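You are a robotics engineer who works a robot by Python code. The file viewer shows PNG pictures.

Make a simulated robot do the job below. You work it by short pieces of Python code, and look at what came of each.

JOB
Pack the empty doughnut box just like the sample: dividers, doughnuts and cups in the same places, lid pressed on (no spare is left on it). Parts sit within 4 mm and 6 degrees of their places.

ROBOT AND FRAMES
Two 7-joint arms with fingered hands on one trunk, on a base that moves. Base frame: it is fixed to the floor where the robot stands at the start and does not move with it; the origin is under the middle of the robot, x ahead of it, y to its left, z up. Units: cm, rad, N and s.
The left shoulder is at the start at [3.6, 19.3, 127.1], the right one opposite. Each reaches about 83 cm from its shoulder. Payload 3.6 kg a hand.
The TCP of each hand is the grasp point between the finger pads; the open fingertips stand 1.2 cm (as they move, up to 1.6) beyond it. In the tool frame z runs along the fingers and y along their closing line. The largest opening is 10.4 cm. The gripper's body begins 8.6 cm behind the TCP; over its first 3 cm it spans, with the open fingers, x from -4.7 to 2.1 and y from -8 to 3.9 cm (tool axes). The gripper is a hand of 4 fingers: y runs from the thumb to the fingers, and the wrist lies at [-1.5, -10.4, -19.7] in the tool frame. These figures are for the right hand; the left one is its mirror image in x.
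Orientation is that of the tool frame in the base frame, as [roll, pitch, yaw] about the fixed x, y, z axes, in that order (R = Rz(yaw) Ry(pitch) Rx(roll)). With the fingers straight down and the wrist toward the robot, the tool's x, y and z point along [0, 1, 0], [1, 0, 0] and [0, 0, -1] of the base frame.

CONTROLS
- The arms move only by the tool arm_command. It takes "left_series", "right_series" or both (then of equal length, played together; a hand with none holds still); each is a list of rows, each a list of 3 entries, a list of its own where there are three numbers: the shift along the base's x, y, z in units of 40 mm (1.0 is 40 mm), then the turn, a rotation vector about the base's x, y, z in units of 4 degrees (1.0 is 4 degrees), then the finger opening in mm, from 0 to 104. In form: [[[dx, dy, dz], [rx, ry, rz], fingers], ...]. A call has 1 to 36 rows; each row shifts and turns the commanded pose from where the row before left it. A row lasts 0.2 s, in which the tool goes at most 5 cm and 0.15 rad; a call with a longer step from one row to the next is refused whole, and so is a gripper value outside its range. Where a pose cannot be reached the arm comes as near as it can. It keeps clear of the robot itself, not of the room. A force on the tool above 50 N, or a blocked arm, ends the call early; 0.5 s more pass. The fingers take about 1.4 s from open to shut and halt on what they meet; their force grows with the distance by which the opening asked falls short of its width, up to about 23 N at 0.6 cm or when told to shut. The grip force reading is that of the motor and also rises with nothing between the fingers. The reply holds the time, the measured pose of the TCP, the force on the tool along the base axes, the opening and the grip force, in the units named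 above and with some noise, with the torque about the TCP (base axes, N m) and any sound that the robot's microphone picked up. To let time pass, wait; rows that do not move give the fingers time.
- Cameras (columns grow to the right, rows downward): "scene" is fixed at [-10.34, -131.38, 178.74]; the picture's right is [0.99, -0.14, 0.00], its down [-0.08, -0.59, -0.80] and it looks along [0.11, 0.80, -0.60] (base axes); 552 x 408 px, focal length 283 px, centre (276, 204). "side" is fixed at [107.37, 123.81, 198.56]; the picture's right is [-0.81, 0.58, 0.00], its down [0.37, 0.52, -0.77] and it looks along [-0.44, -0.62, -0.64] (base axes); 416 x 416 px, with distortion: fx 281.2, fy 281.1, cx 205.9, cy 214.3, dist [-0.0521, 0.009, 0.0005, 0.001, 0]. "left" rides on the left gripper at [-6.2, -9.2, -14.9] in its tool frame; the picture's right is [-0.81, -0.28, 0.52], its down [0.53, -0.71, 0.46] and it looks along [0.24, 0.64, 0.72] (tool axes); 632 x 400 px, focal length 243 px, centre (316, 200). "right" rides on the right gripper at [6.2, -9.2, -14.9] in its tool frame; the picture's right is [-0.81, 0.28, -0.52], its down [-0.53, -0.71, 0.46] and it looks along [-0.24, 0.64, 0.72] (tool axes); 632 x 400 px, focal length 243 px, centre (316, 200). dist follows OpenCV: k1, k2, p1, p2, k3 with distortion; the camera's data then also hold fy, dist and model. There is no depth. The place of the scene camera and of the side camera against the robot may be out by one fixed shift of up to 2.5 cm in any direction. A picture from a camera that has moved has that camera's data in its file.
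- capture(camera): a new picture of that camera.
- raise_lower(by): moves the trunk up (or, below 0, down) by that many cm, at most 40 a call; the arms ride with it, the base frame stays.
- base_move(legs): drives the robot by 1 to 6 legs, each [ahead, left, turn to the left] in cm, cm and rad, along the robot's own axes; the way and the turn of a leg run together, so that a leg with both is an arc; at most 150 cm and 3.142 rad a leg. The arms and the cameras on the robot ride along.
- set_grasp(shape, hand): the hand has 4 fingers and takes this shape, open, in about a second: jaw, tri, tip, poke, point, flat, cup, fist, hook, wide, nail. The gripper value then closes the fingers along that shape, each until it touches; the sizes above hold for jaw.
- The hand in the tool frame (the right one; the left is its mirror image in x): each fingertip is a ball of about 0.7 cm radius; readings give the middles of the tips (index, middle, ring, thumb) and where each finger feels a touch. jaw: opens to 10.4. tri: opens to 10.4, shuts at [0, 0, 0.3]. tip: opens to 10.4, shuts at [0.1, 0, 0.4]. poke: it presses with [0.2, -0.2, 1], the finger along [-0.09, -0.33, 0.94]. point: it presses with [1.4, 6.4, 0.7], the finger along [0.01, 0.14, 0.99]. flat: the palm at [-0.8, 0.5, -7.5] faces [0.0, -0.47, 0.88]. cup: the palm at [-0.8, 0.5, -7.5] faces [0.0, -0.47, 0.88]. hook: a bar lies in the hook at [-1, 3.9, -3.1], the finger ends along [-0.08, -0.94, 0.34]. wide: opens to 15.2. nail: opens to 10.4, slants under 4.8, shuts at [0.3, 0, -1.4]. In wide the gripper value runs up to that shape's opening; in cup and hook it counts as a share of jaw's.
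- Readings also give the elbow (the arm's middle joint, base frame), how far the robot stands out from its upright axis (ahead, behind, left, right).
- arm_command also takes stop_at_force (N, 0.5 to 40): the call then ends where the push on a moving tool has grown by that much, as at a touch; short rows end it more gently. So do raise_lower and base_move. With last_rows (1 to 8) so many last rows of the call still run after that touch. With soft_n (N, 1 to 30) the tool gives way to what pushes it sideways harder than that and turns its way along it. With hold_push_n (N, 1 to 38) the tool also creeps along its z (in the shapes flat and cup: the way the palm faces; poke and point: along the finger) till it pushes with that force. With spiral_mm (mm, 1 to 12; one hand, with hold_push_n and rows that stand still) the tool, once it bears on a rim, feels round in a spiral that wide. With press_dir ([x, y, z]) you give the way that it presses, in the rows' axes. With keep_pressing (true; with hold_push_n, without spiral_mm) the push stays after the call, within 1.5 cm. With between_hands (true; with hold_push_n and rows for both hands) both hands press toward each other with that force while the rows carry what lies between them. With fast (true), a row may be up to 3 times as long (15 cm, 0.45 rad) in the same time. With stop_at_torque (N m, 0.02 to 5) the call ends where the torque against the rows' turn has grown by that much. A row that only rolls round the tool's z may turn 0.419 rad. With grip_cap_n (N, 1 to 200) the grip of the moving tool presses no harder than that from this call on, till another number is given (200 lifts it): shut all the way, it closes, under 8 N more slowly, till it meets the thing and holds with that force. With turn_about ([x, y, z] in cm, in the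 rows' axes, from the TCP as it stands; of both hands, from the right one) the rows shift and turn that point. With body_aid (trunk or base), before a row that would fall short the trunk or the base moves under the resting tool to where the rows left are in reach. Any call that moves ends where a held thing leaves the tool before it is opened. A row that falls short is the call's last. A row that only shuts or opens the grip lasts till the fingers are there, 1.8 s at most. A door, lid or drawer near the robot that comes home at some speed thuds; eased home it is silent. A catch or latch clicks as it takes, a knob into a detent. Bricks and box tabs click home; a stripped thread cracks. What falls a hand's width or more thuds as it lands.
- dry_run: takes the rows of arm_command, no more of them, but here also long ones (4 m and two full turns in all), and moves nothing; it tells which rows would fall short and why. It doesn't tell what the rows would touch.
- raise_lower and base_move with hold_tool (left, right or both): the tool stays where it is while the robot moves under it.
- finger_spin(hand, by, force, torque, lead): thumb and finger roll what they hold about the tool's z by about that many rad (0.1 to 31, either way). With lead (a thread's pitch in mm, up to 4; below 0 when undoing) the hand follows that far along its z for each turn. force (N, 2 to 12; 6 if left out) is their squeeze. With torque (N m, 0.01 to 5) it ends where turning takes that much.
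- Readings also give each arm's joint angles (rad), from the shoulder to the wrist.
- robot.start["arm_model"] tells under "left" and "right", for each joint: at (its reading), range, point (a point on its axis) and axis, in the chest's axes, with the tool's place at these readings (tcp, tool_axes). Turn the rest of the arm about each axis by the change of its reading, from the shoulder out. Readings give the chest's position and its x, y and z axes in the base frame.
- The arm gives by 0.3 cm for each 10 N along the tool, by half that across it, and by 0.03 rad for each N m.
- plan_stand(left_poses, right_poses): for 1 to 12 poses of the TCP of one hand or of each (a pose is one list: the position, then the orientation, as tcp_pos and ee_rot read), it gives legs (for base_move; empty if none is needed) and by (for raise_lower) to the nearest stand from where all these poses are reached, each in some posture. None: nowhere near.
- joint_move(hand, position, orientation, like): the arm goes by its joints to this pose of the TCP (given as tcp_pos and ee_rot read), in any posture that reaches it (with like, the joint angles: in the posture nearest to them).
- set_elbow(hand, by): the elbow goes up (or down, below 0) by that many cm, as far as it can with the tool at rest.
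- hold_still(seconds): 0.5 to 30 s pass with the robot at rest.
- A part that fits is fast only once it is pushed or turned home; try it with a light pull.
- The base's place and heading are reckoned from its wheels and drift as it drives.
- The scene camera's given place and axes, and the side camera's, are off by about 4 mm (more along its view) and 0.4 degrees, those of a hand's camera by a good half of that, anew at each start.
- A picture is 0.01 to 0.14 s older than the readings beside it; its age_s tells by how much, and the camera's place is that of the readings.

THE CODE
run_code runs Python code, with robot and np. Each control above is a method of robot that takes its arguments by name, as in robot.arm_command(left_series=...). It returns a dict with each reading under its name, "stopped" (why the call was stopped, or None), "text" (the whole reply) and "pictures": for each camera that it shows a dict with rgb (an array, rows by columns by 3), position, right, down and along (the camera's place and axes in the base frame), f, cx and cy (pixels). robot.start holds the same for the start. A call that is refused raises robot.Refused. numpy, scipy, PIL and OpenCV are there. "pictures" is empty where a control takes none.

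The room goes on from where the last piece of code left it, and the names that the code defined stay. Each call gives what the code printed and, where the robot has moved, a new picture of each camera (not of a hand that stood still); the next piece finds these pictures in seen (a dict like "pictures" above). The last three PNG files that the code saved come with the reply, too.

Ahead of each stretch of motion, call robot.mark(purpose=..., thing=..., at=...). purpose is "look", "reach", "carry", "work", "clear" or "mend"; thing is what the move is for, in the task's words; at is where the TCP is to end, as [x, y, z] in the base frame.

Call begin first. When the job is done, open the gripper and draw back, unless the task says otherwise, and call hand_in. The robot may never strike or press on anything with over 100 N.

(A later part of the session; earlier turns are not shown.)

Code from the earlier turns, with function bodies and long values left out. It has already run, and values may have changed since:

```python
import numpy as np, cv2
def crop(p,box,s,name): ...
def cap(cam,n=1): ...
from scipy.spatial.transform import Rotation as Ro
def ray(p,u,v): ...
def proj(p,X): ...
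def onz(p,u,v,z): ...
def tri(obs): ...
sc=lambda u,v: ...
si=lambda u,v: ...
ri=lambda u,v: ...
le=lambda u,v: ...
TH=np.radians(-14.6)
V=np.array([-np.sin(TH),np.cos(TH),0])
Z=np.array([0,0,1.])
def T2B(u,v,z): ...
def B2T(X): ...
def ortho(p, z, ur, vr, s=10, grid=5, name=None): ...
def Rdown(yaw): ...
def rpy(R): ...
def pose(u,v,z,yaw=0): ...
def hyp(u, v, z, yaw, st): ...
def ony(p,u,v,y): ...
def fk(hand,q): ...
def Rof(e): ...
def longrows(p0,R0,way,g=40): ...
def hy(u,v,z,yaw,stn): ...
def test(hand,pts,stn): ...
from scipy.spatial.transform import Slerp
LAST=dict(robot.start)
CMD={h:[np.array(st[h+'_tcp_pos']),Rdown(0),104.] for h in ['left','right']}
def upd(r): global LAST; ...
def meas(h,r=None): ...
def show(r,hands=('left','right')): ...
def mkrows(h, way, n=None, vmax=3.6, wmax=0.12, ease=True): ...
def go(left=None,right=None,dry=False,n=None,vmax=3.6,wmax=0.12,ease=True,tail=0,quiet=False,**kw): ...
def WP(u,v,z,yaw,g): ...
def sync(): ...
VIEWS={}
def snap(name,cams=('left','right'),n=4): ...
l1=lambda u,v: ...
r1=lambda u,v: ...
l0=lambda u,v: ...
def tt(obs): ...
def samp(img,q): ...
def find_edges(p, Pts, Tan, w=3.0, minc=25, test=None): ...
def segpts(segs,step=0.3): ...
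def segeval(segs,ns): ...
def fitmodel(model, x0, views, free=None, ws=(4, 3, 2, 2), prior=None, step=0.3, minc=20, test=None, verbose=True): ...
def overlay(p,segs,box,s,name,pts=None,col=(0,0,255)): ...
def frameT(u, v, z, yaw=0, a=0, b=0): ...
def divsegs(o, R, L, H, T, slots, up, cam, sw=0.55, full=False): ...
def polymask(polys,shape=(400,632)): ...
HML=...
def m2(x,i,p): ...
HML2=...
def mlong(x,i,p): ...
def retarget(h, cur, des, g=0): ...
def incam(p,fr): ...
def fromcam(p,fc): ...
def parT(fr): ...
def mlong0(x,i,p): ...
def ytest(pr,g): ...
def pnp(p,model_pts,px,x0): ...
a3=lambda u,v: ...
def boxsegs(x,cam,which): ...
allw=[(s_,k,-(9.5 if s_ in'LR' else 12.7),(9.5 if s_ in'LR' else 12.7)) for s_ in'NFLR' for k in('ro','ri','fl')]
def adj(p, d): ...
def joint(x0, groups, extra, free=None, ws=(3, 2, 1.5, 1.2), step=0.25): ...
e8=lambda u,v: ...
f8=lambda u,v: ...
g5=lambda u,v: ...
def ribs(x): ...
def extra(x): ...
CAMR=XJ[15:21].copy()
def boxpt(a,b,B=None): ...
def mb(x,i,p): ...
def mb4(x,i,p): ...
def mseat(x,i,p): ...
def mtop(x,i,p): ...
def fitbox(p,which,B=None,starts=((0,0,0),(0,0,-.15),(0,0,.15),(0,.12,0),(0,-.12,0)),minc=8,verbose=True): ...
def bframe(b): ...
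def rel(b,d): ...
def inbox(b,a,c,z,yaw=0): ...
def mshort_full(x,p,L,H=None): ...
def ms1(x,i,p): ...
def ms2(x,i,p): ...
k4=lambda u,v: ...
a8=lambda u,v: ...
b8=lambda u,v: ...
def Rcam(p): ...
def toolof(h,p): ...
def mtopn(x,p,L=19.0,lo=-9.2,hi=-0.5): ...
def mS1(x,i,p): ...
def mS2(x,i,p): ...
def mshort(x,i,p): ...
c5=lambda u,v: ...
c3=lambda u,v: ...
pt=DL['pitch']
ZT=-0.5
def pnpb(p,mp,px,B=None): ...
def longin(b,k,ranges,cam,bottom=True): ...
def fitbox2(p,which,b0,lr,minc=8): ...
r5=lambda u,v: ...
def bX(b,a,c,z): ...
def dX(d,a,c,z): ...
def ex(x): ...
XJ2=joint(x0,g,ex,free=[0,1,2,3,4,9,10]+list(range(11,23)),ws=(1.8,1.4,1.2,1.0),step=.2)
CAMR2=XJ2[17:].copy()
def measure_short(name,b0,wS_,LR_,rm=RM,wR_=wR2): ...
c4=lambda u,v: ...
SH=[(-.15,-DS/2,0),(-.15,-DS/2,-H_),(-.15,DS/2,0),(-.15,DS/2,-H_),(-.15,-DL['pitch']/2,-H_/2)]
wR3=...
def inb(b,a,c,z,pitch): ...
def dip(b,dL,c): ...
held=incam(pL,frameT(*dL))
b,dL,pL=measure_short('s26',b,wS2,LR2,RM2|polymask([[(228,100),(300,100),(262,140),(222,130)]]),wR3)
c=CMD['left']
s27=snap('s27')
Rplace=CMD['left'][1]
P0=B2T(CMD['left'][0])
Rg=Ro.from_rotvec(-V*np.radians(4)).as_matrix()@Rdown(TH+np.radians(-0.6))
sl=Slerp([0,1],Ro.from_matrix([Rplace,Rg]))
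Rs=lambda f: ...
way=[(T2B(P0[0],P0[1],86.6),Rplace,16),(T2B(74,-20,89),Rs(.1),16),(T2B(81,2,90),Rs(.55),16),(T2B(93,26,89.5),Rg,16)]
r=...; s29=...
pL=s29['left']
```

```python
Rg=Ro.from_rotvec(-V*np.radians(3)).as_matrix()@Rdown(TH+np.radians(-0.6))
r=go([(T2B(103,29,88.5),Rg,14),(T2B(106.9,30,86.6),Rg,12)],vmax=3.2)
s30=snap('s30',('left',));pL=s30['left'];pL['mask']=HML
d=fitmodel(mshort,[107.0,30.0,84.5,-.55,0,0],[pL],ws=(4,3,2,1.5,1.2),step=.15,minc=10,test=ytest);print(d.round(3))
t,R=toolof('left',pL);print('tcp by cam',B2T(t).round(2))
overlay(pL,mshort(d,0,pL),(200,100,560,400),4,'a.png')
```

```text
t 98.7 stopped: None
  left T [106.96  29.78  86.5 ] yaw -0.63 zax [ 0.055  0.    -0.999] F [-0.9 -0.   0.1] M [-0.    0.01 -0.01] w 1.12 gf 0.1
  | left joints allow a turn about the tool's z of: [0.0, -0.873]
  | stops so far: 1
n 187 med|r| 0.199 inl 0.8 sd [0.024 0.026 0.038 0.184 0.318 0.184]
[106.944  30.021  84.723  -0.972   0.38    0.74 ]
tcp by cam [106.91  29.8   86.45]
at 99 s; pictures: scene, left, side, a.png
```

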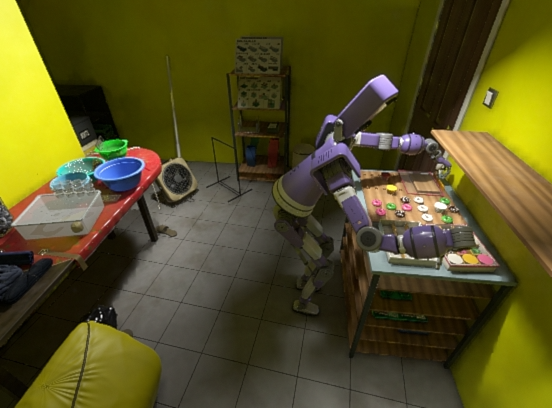

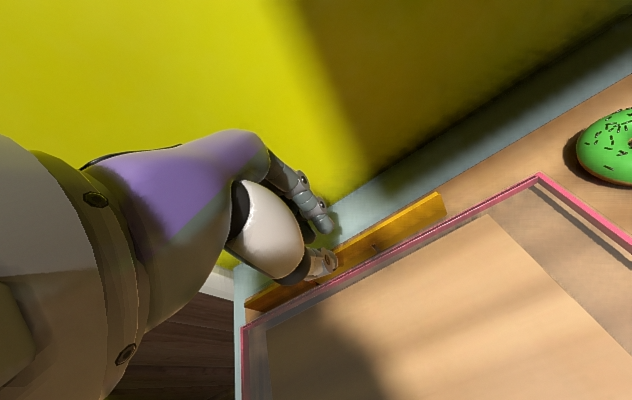

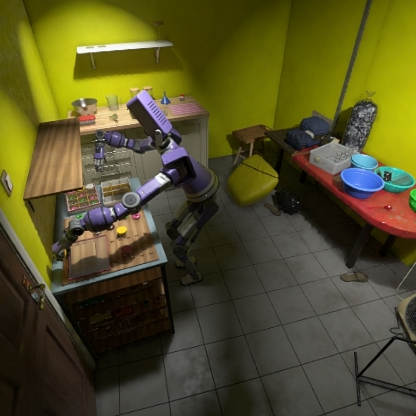

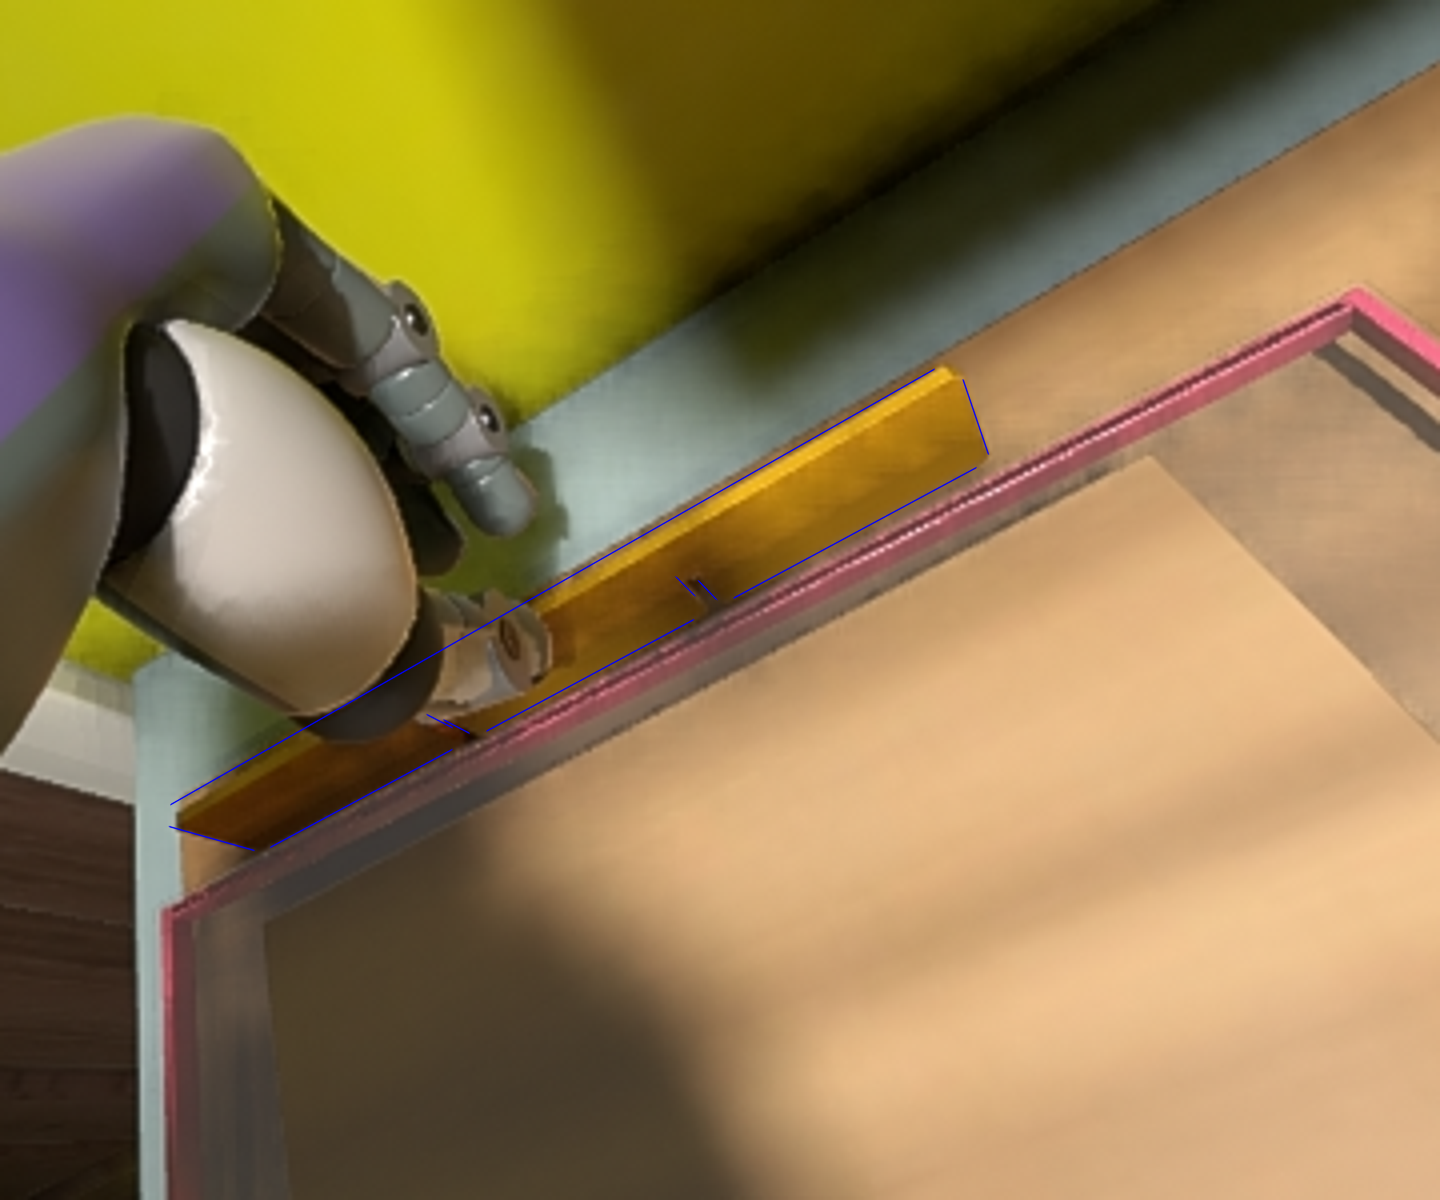

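```python
c4=lambda u,v:(200+u/4,100+v/4)
xi,e=pnp(pL,SH,[c4(963,377),c4(990,457),c4(178,824),c4(258,851),c4(692,577)],d);print(xi.round(2),e)
off=CMD['left'][0]-t
r=go([(T2B(xi[0]+.03,xi[1],84.15)+off,Rg,11)],n=5,ease=False,stop_at_force=3)
r=upd(robot.arm_command(left_series=[[[0,0,0],[0,0,0],0]],grip_cap_n=15));CMD['left'][2]=0;show(r,['left'])
s31=snap('s31',('left',));p=s31['left'];p['mask']=HML2
crop(p,(200,100,560,400),4,'a.png')
```

```text
[107.06  29.87  84.34  -0.     1.9   -0.79] 2.1180756144340194
t 100.2 stopped: None
  left T [106.98  30.06  84.21] yaw -0.63 zax [ 0.055 -0.002 -0.999] F [-0.3 -1.3  0.3] M [ 0.   -0.01 -0.03] w 0.99 gf 0.0
  | left joints allow a turn about the tool's z of: [0.0, 0.0]
  | stops so far: 1
t 101.1 stopped: None
  left T [107.01  30.04  84.12] yaw -0.58 zax [ 0.055  0.001 -0.999] F [ 0.5 -0.2  0.6] M [ 0.01 -0.01 -0.02] w 0.0 gf 15.8
  | left_touch: [[-0.9, 0.2, 0.32], [0.94, 0.08, 0.43], -, [0.0, -0.03, 0.29]]
  | left joints allow a turn about the tool's z of: [0.0, 0.0]
  | stops so far: 1
at 101 s; pictures: scene, left, side, a.png
```

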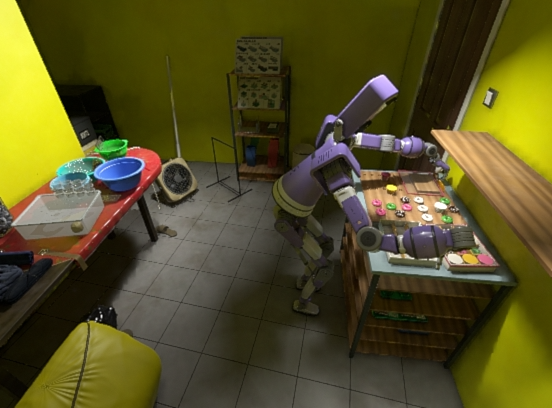

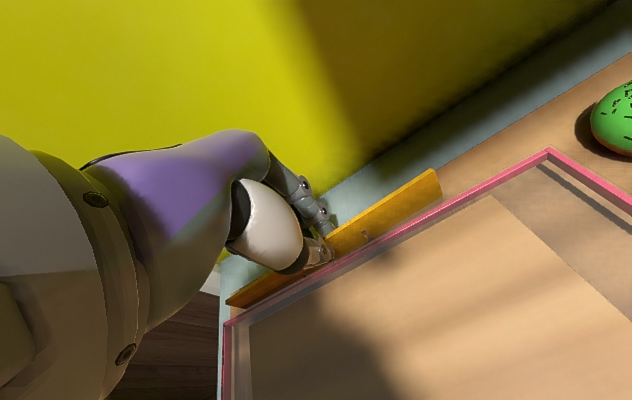

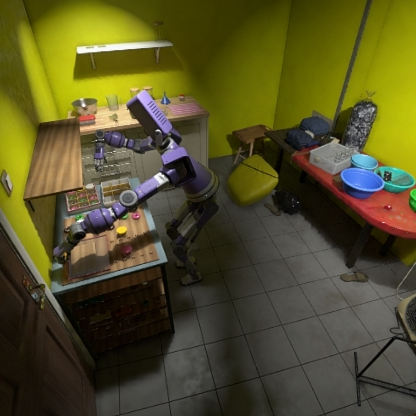

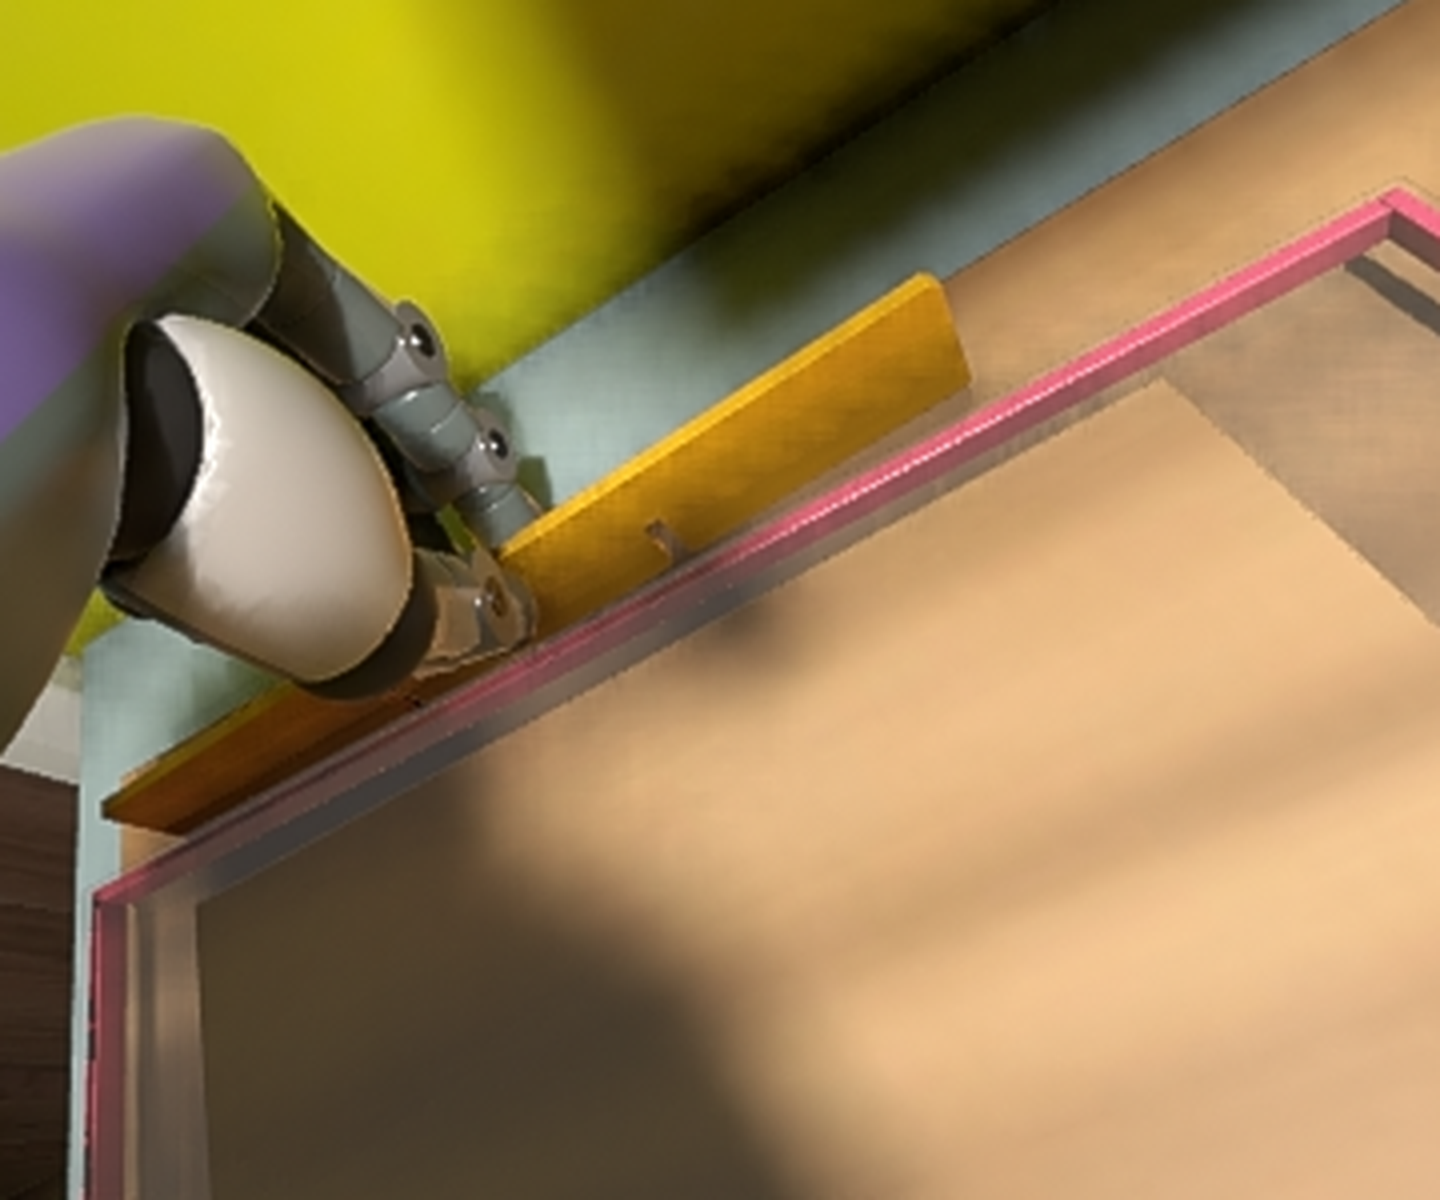

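```python
xi,e=pnp(p,SH,[c4(942,282),c4(972,386),c4(102,812),c4(190,838),c4(657,525)],[107,30,84.5,-.6,0,0]);print(xi.round(2),e)
held=incam(p,frameT(*xi))
Rend=Ro.from_rotvec(V*np.radians(2.3)).as_matrix()@Rplace;print(B2T(Rend[:,2]))
G=B2T(CMD['left'][0]);E=np.array([72.5,-19.95,88.5])
sl=Slerp([0,1],Ro.from_matrix([Rg,Rend]));Rs=lambda f:sl(f).as_matrix()
way=[(T2B(G[0],G[1],86.3),Rg,0),(T2B(G[0]-2,G[1],88.8),Rg,0),(T2B(93,25,90.5),Rs(.1),0),(T2B(80,5,90.5),Rs(.55),0),(T2B(73.5,-14,89.7),Rs(.95),0),(T2B(*E),Rend,0)]
r=go(way,dry=True)
if 'every row' in r['text'] and LAST['left_finger_force']>8:
    robot.mark(purpose='carry',thing='third short divider',at=[float(a) for a in T2B(E[0],E[1],83.7)])
    r=go(way,vmax=3.3)
    s32=snap('s32');pL,pR=s32['left'],s32['right'];pL['mask']=HML2
    d0=parT(fromcam(pL,held));print('pred',d0.round(3))
    overlay(pL,mshort(d0,0,pL)+boxsegs(b,0,allw),(210,100,632,400),4,'c.png')
    overlay(adj(adj(pR,CAMR),CAMR2),boxsegs(b,0,wR3),(95,0,330,245),5,'b.png')
```

```text
[107.2   29.9   84.46   1.82   2.39  -1.12] 3.3068976460371005
[-0.04558942 -0.05860417 -0.99723977]
24 rows: every row is in reach
t 106.8 stopped: None
  left T [ 72.43 -19.96  88.34] yaw -89.35 zax [-0.042 -0.059 -0.997] F [ 1.2  0.1 -0.5] M [-0.01 -0.01  0.  ] w 0.0 gf 14.5
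  | left_touch: [[-1.04, 0.24, 0.42], [0.78, 0.17, 0.25], -, [-0.01, -0.12, 0.3]]
  | left joints allow a turn about the tool's z of: [2.269, -2.967]
  | stops so far: 1
pred [ 72.123 -20.245  88.732 -87.038  -0.108  -1.262]
at 107 s; pictures: scene, left, side, c.png, b.png
```

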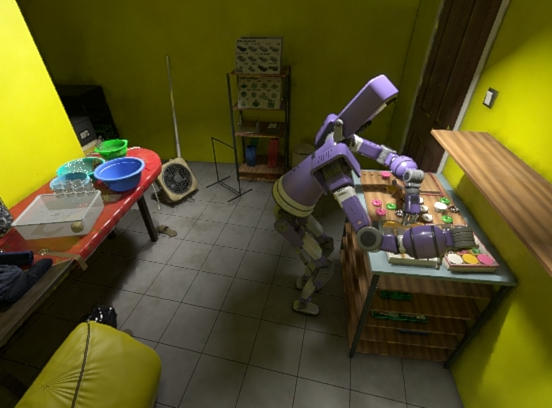

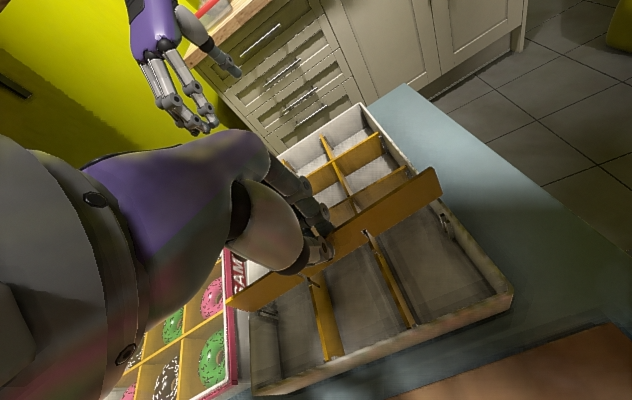

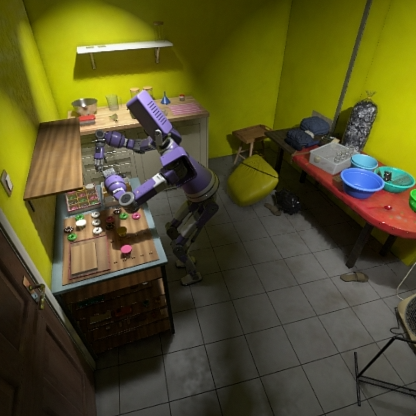

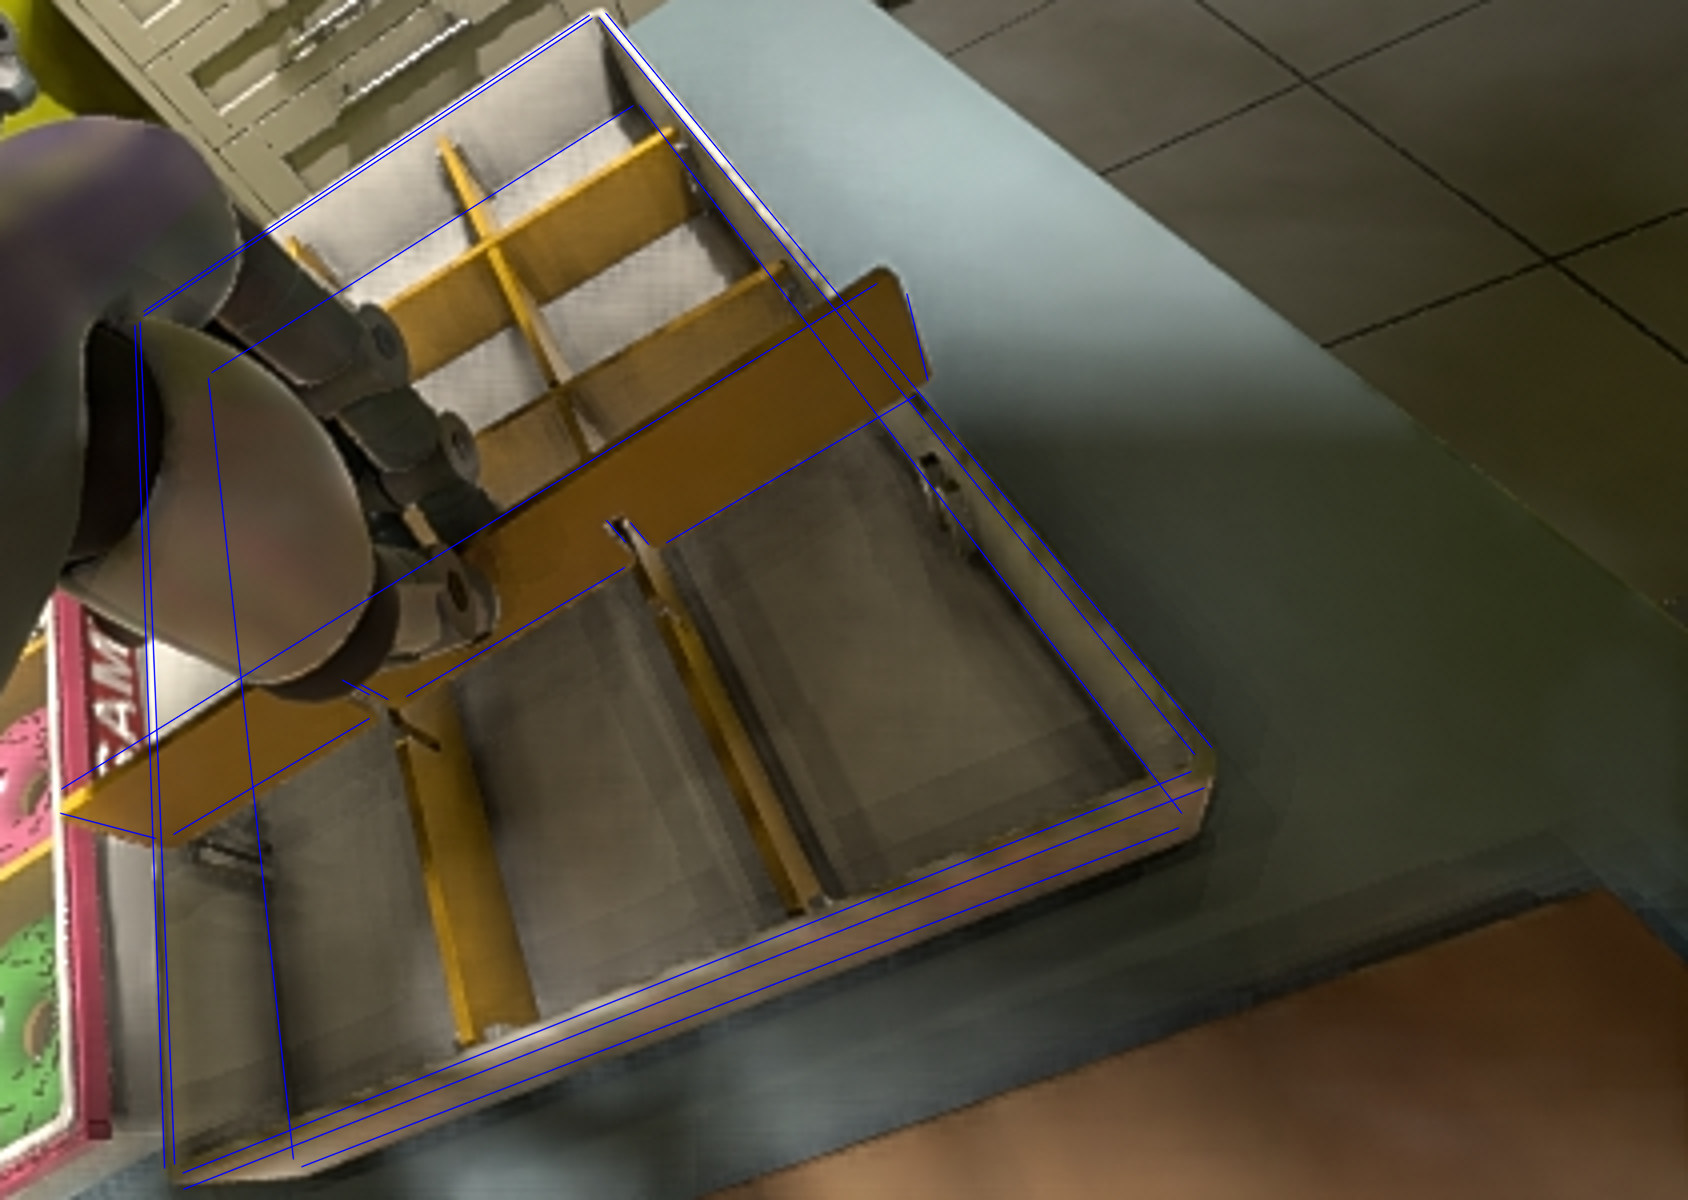

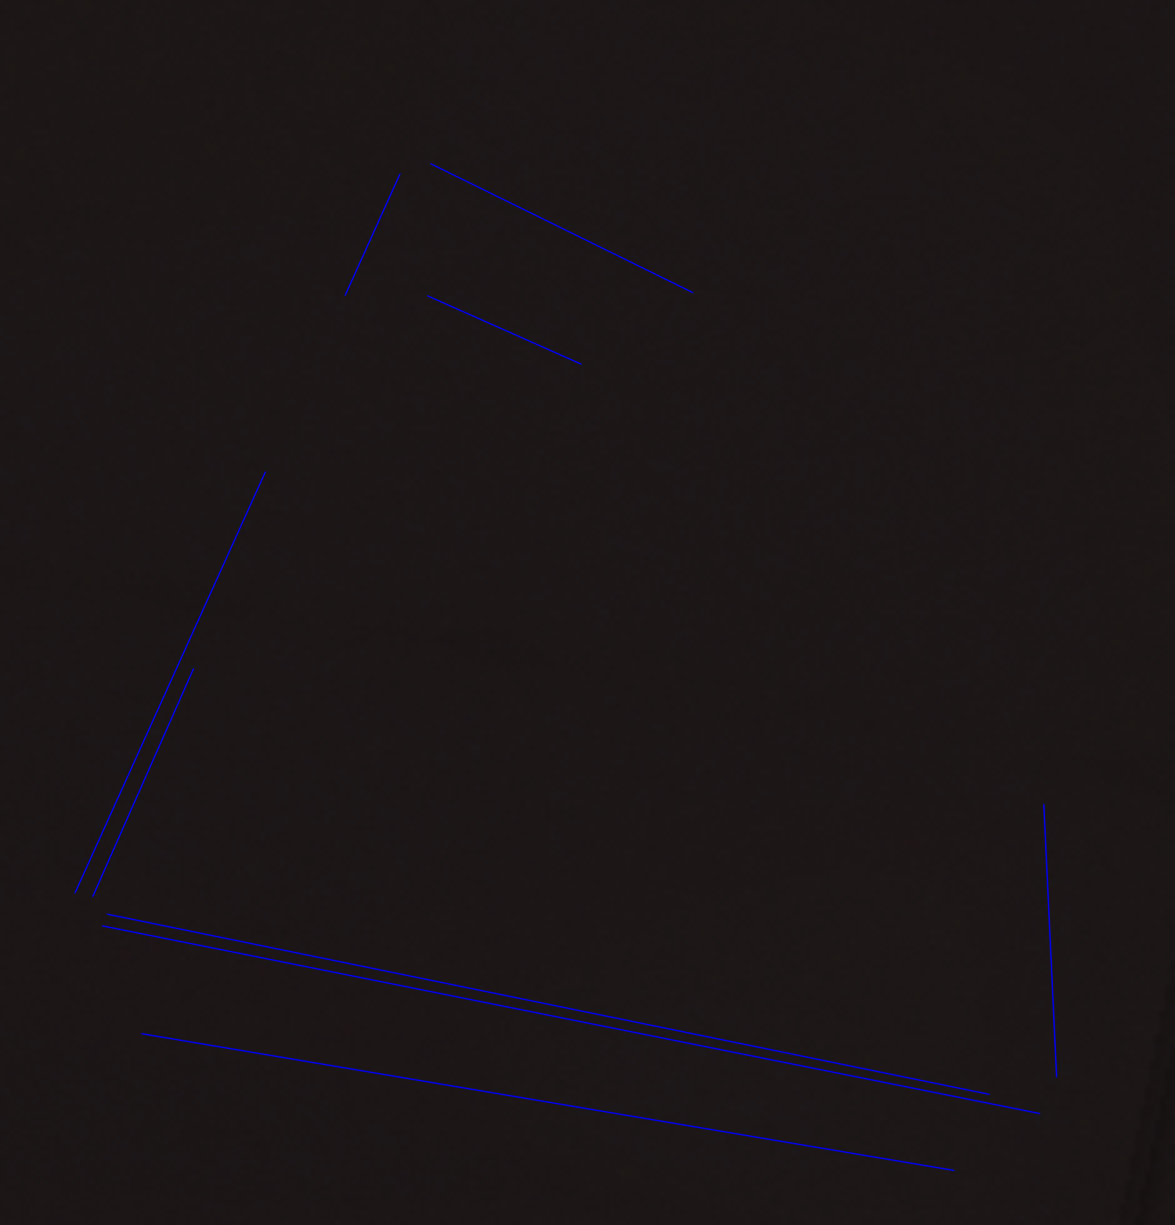

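```python
c4=lambda u,v:(210+u/4,100+v/4)
def shortin(b,j,ranges,cam,bottom=True):
    o,R=bframe(b);X=lambda a,c,z:o+R@np.array([a,c,z]);c0=j*pt;s_=np.sign((R.T@(cam-o))[1]-c0);out=[]
    for f0,f1 in ranges:
        out.append((X(f0,c0-s_*.16,ZT),X(f1,c0-s_*.16,ZT)))
        if bottom: out.append((X(f0,c0+s_*.16,ZT-3.35),X(f1,c0+s_*.16,ZT-3.35)))
    return out
wS3=[('R','ro',-9.5,3),('N','ro',-12.7,1),('N','ri',-12.7,0),('N','ro',8,12.5),('F','ro',7.5,12.5),('F','fl',7.5,12),('L','bo',-9.5,9),('L','ri',-7,3)]
LR3=[(-1,[(7.3,12)]),(1,[(7.3,12)])]
def ysegs(b,p): return sum([longin(b,k,rg,p['position']) for k,rg in LR3],[])+shortin(b,-1,[(-8.8,-4),(-2.5,1)],p['position'])+shortin(b,0,[(-8.8,-4),(-2.5,-.5)],p['position'],False)
def measure_left(name,b0,d0=None):
    pL=snap(name,('left',))['left'];pL['mask']=HML2
    if d0 is None: d0=parT(fromcam(pL,held))
    d=fitmodel(mshort,d0,[pL],ws=(3,2,1.5,1.2),step=.15,test=ytest,minc=8)
    g=[(lambda x:pL,lambda x,p_:boxsegs(x[:11],0,wS3),None,6),(lambda x:pL,lambda x,p_:ysegs(x,pL),ytest,8)]
    b=joint(b0,g,lambda x:x[9:11]*5,free=[0,1,2,3,9,10],ws=(2.2,1.6,1.2,1.0),step=.2)
    print('box',b[[0,1,2,3,9,10]].round(3),'div',d.round(3),'\nrel',rel(b,d).round(3))
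    overlay(pL,mshort(d,0,pL)+boxsegs(b,0,wS3)+ysegs(b,pL),(210,80,560,400),4,'c.png',pts=[bX(b,k*pt/2,pt,ZT) for k in(-1,1)]+[bX(b,k*(b[4]/2-.45),pt+j*.355,-.94) for k in(-1,1) for j in(-1,1)])
    return b,d,pL
xi,e=pnp(pL,SH,[c4(897,274),c4(933,382),c4(61,812),c4(172,851),c4(617,522)],d0);print(xi.round(2),e)
b,dL,pL=measure_left('s32',b,xi)
```

```text
[ 72.14 -20.32  88.68 -86.62  -1.35   2.6 ] 0.4596946252253815
n 194 med|r| 0.131 inl 0.96 sd [0.013 0.016 0.021 0.106 0.161 0.158]
[(399, 0.17), (172, 0.36)] extra [-0.3 -1. ]
box [ 72.473 -26.469  84.685  -0.817  -0.068  -0.204] div [ 72.198 -20.172  88.814 -86.763  -2.16    0.269] 
rel [ -0.349   6.288   4.137 -85.943  -2.359   0.352]
at 107 s; pictures: c.png
```

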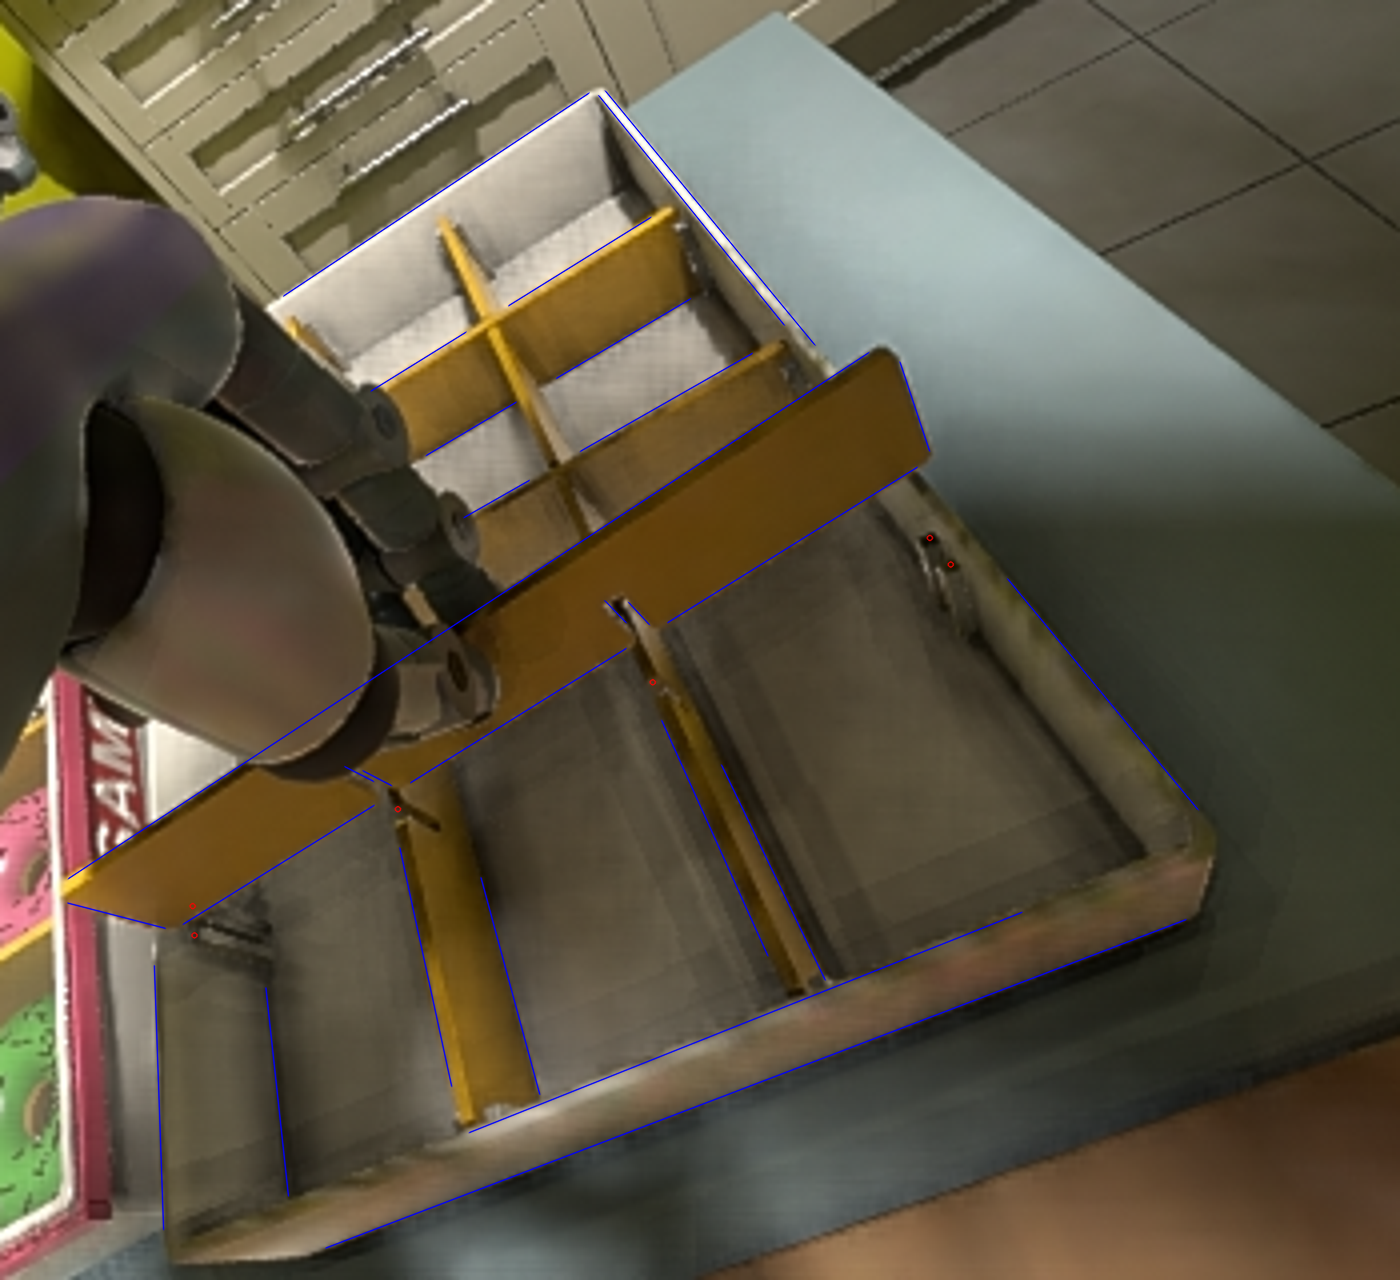

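```python
cur=frameT(*dL);held=incam(pL,cur)
r=go([retarget('left',cur,inb(b,-.03,pt,4.0,-2.5)),retarget('left',cur,inb(b,-.03,pt,3.5,-2.5))],n=5,ease=False,stop_at_force=3)
b,dL,pL=measure_left('s33',b)
```

```text
t 108.1 stopped: None
  left T [ 72.68 -19.74  87.64] yaw -93.11 zax [-0.045 -0.066 -0.997] F [-0.5  0.3 -0.2] M [-0.01 -0.02 -0.02] w 0.0 gf 14.6
  | left_touch: [[-1.01, 0.24, 0.39], [0.67, 0.09, 0.32], -, [-0.16, -0.06, 0.3]]
  | left joints allow a turn about the tool's z of: [2.094, -3.142]
  | stops so far: 1
n 183 med|r| 0.144 inl 0.93 sd [0.013 0.017 0.021 0.105 0.157 0.157]
[(393, 0.15), (166, 0.33)] extra [-0.2 -0.9]
box [ 72.362 -26.311  84.647  -0.799  -0.033  -0.186] div [ 72.525 -19.726  88.178 -91.69   -3.091  -0.977] 
rel [  0.083   6.585   3.535 -90.889  -3.278  -0.947]
at 108 s; pictures: scene, left, side, c.png
```

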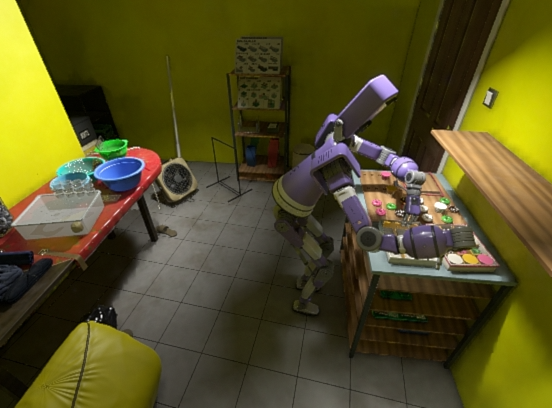

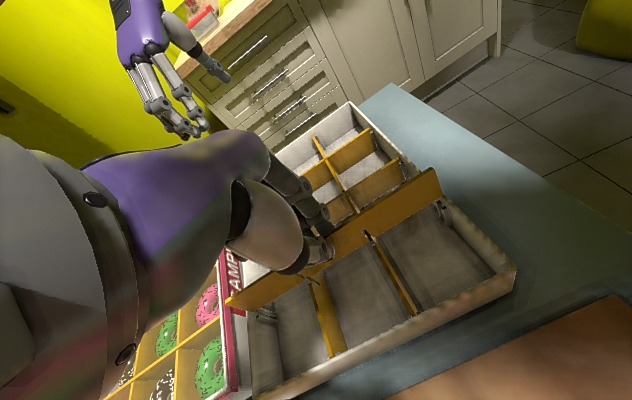

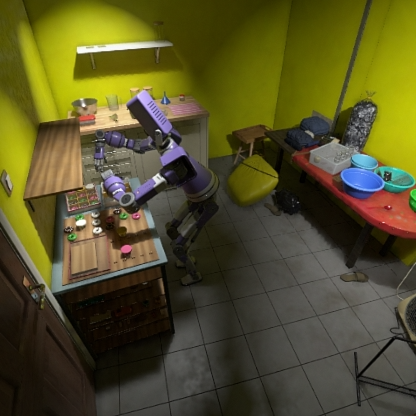

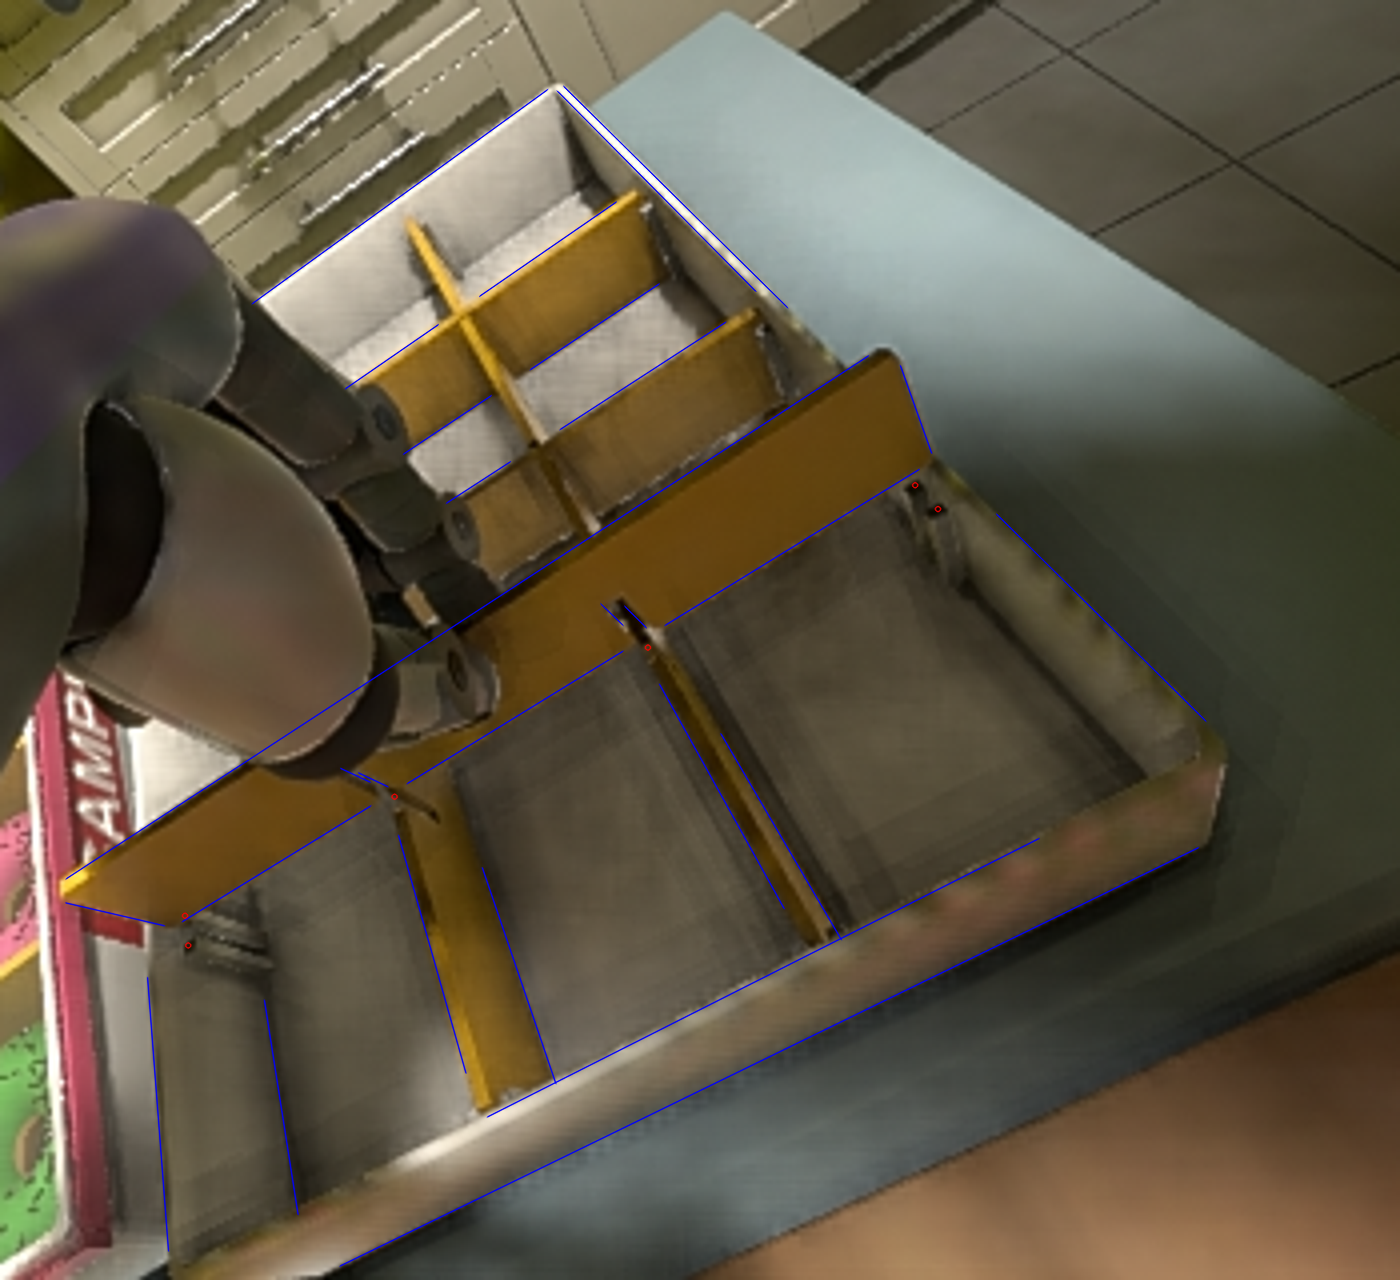

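```python
def pinchprior(p,y0=-.03,w=60):
    t,R=toolof('left',p)
    def f(x):
        o,Rd=frameT(*x[:6]);n=R.T@Rd[:,0];oo=R.T@(o-t);return [((n@oo-n[2]*.33)/n[1]-y0)*w]
    return f
for nm,d0_ in[('s17L',XJ2[11:17]),('s20L',[72.368,-32.866,86.378,-90.825,-0.494,-0.204]),('s24L',[72.604,-26.5,89.052,-91.133,-2.065,-2.256]),('s32L',[72.198,-20.172,88.814,-86.763,-2.16,0.269]),('s33L',dL)]:
    p=VIEWS[nm];p['mask']=HML2;tp=np.array(p['tips']);print(nm,'plate y',round(pinchprior(p,0,1)(np.array(d0_))[0],3),'tips',((tp[0,1]+tp[1,1])/4+tp[3,1]/2).round(3))
p=VIEWS['s33L']
g=[(lambda x:p,lambda x,p_:mshort(x,0,p_),ytest,8)]
d=joint(dL,g,lambda x:np.array(pinchprior(p,0.03,40)(x)),ws=(1.5,1.2,1),step=.15);print(d.round(3),rel(b,d).round(3))
overlay(p,mshort(d,0,p),(215,150,460,325),6,'c.png')
```

```text
s17L plate y -0.003 tips -0.07
s20L plate y -0.03 tips -0.055
s24L plate y -0.084 tips -0.105
s32L plate y 0.019 tips -0.005
s33L plate y -0.069 tips -0.01
[(186, 0.15)] extra [-0.2]
[ 72.448 -19.827  88.05  -91.304  -2.561  -0.491] [  0.007   6.483   3.406 -90.503  -2.747  -0.459]
at 108 s; pictures: c.png
```

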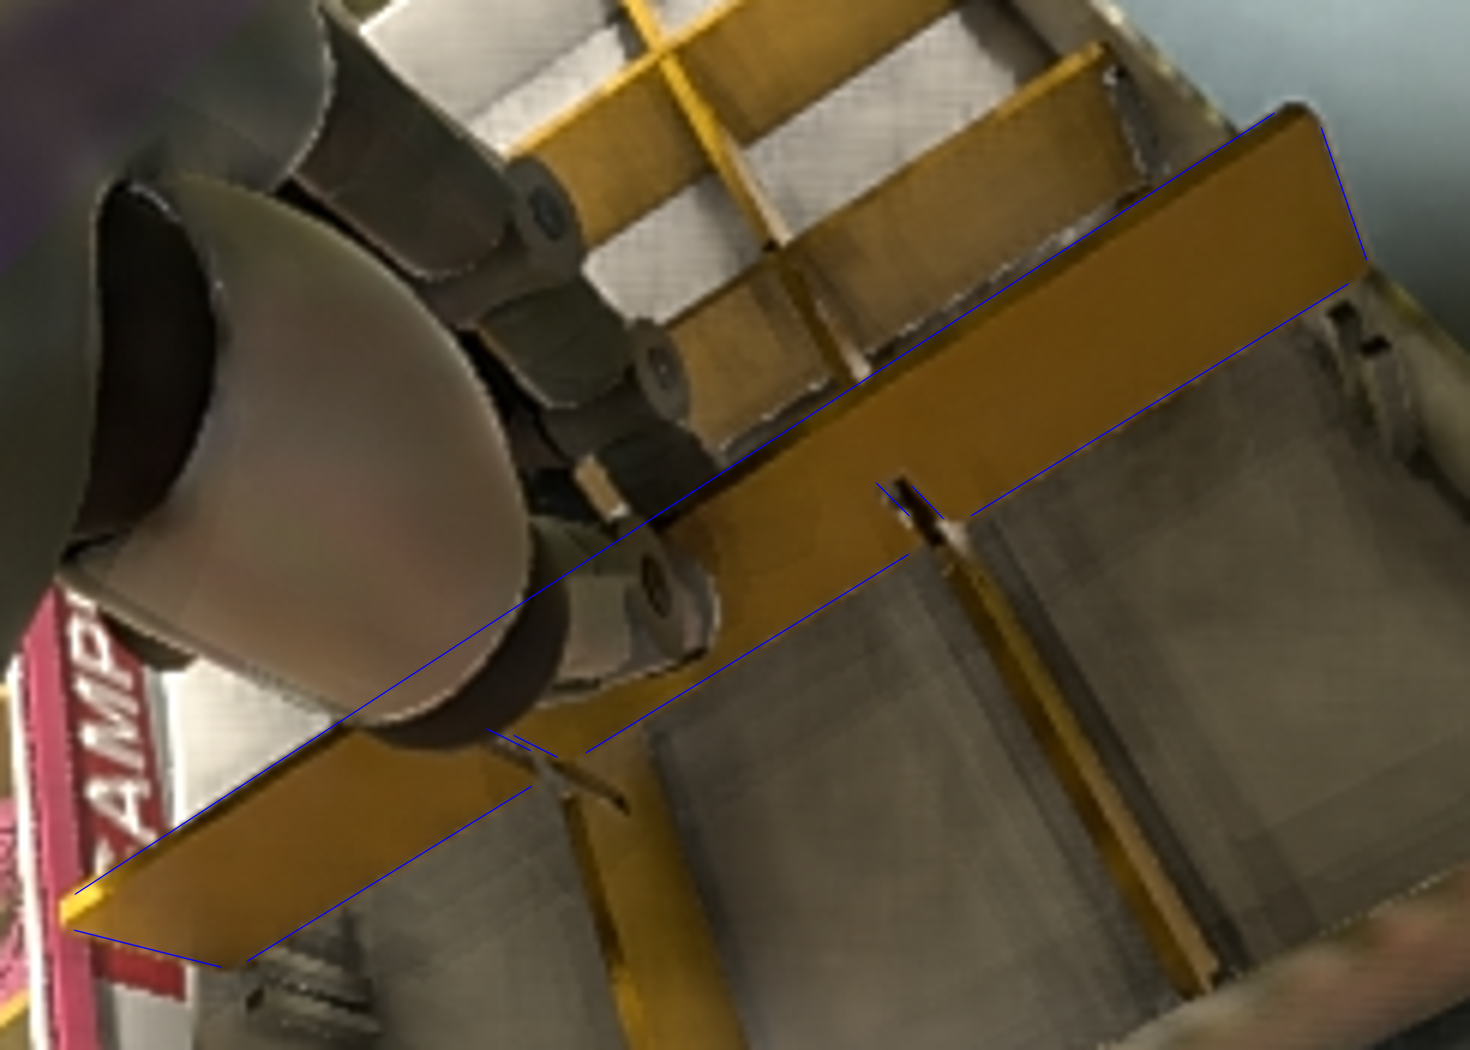

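```python
cur=frameT(*d);held=incam(p,cur)
way=[retarget('left',cur,inb(b,a,pt-.02,z,pp)) for a,z,pp in[(.17,3.1,-1.5),(.08,2.7,-.3),(.03,1.8,0)]]
r=go(way,n=7,ease=False,stop_at_force=3)
b,dL,pL=measure_left('s34',b)
print('pred',rel(b,parT(fromcam(pL,held))).round(3))
```

```text
t 110.0 stopped: None
  left T [ 72.76 -19.78  86.18] yaw -92.78 zax [ 0.003 -0.051 -0.999] F [-0.1 -0.4  0.5] M [-0.03  0.03 -0.02] w 0.0 gf 14.6
  | left_touch: [[-1.01, 0.18, 0.43], [0.65, 0.27, 0.3], -, [-0.19, -0.1, 0.33]]
  | left joints allow a turn about the tool's z of: [2.443, -3.142]
  | stops so far: 1
n 155 med|r| 0.137 inl 0.92 sd [0.013 0.032 0.043 0.161 0.241 0.202]
[(398, 0.14), (161, 0.32)] extra [-0. -1.]
box [ 72.513 -26.386  84.583  -0.869  -0.01   -0.197] div [ 72.628 -19.689  86.726 -91.665  -0.856  -0.909] 
rel [  0.02    6.698   2.144 -90.796  -1.054  -0.902]
pred [  0.02    6.498   1.877 -89.858  -0.111   0.35 ]
at 110 s; pictures: scene, left, side, c.png
```

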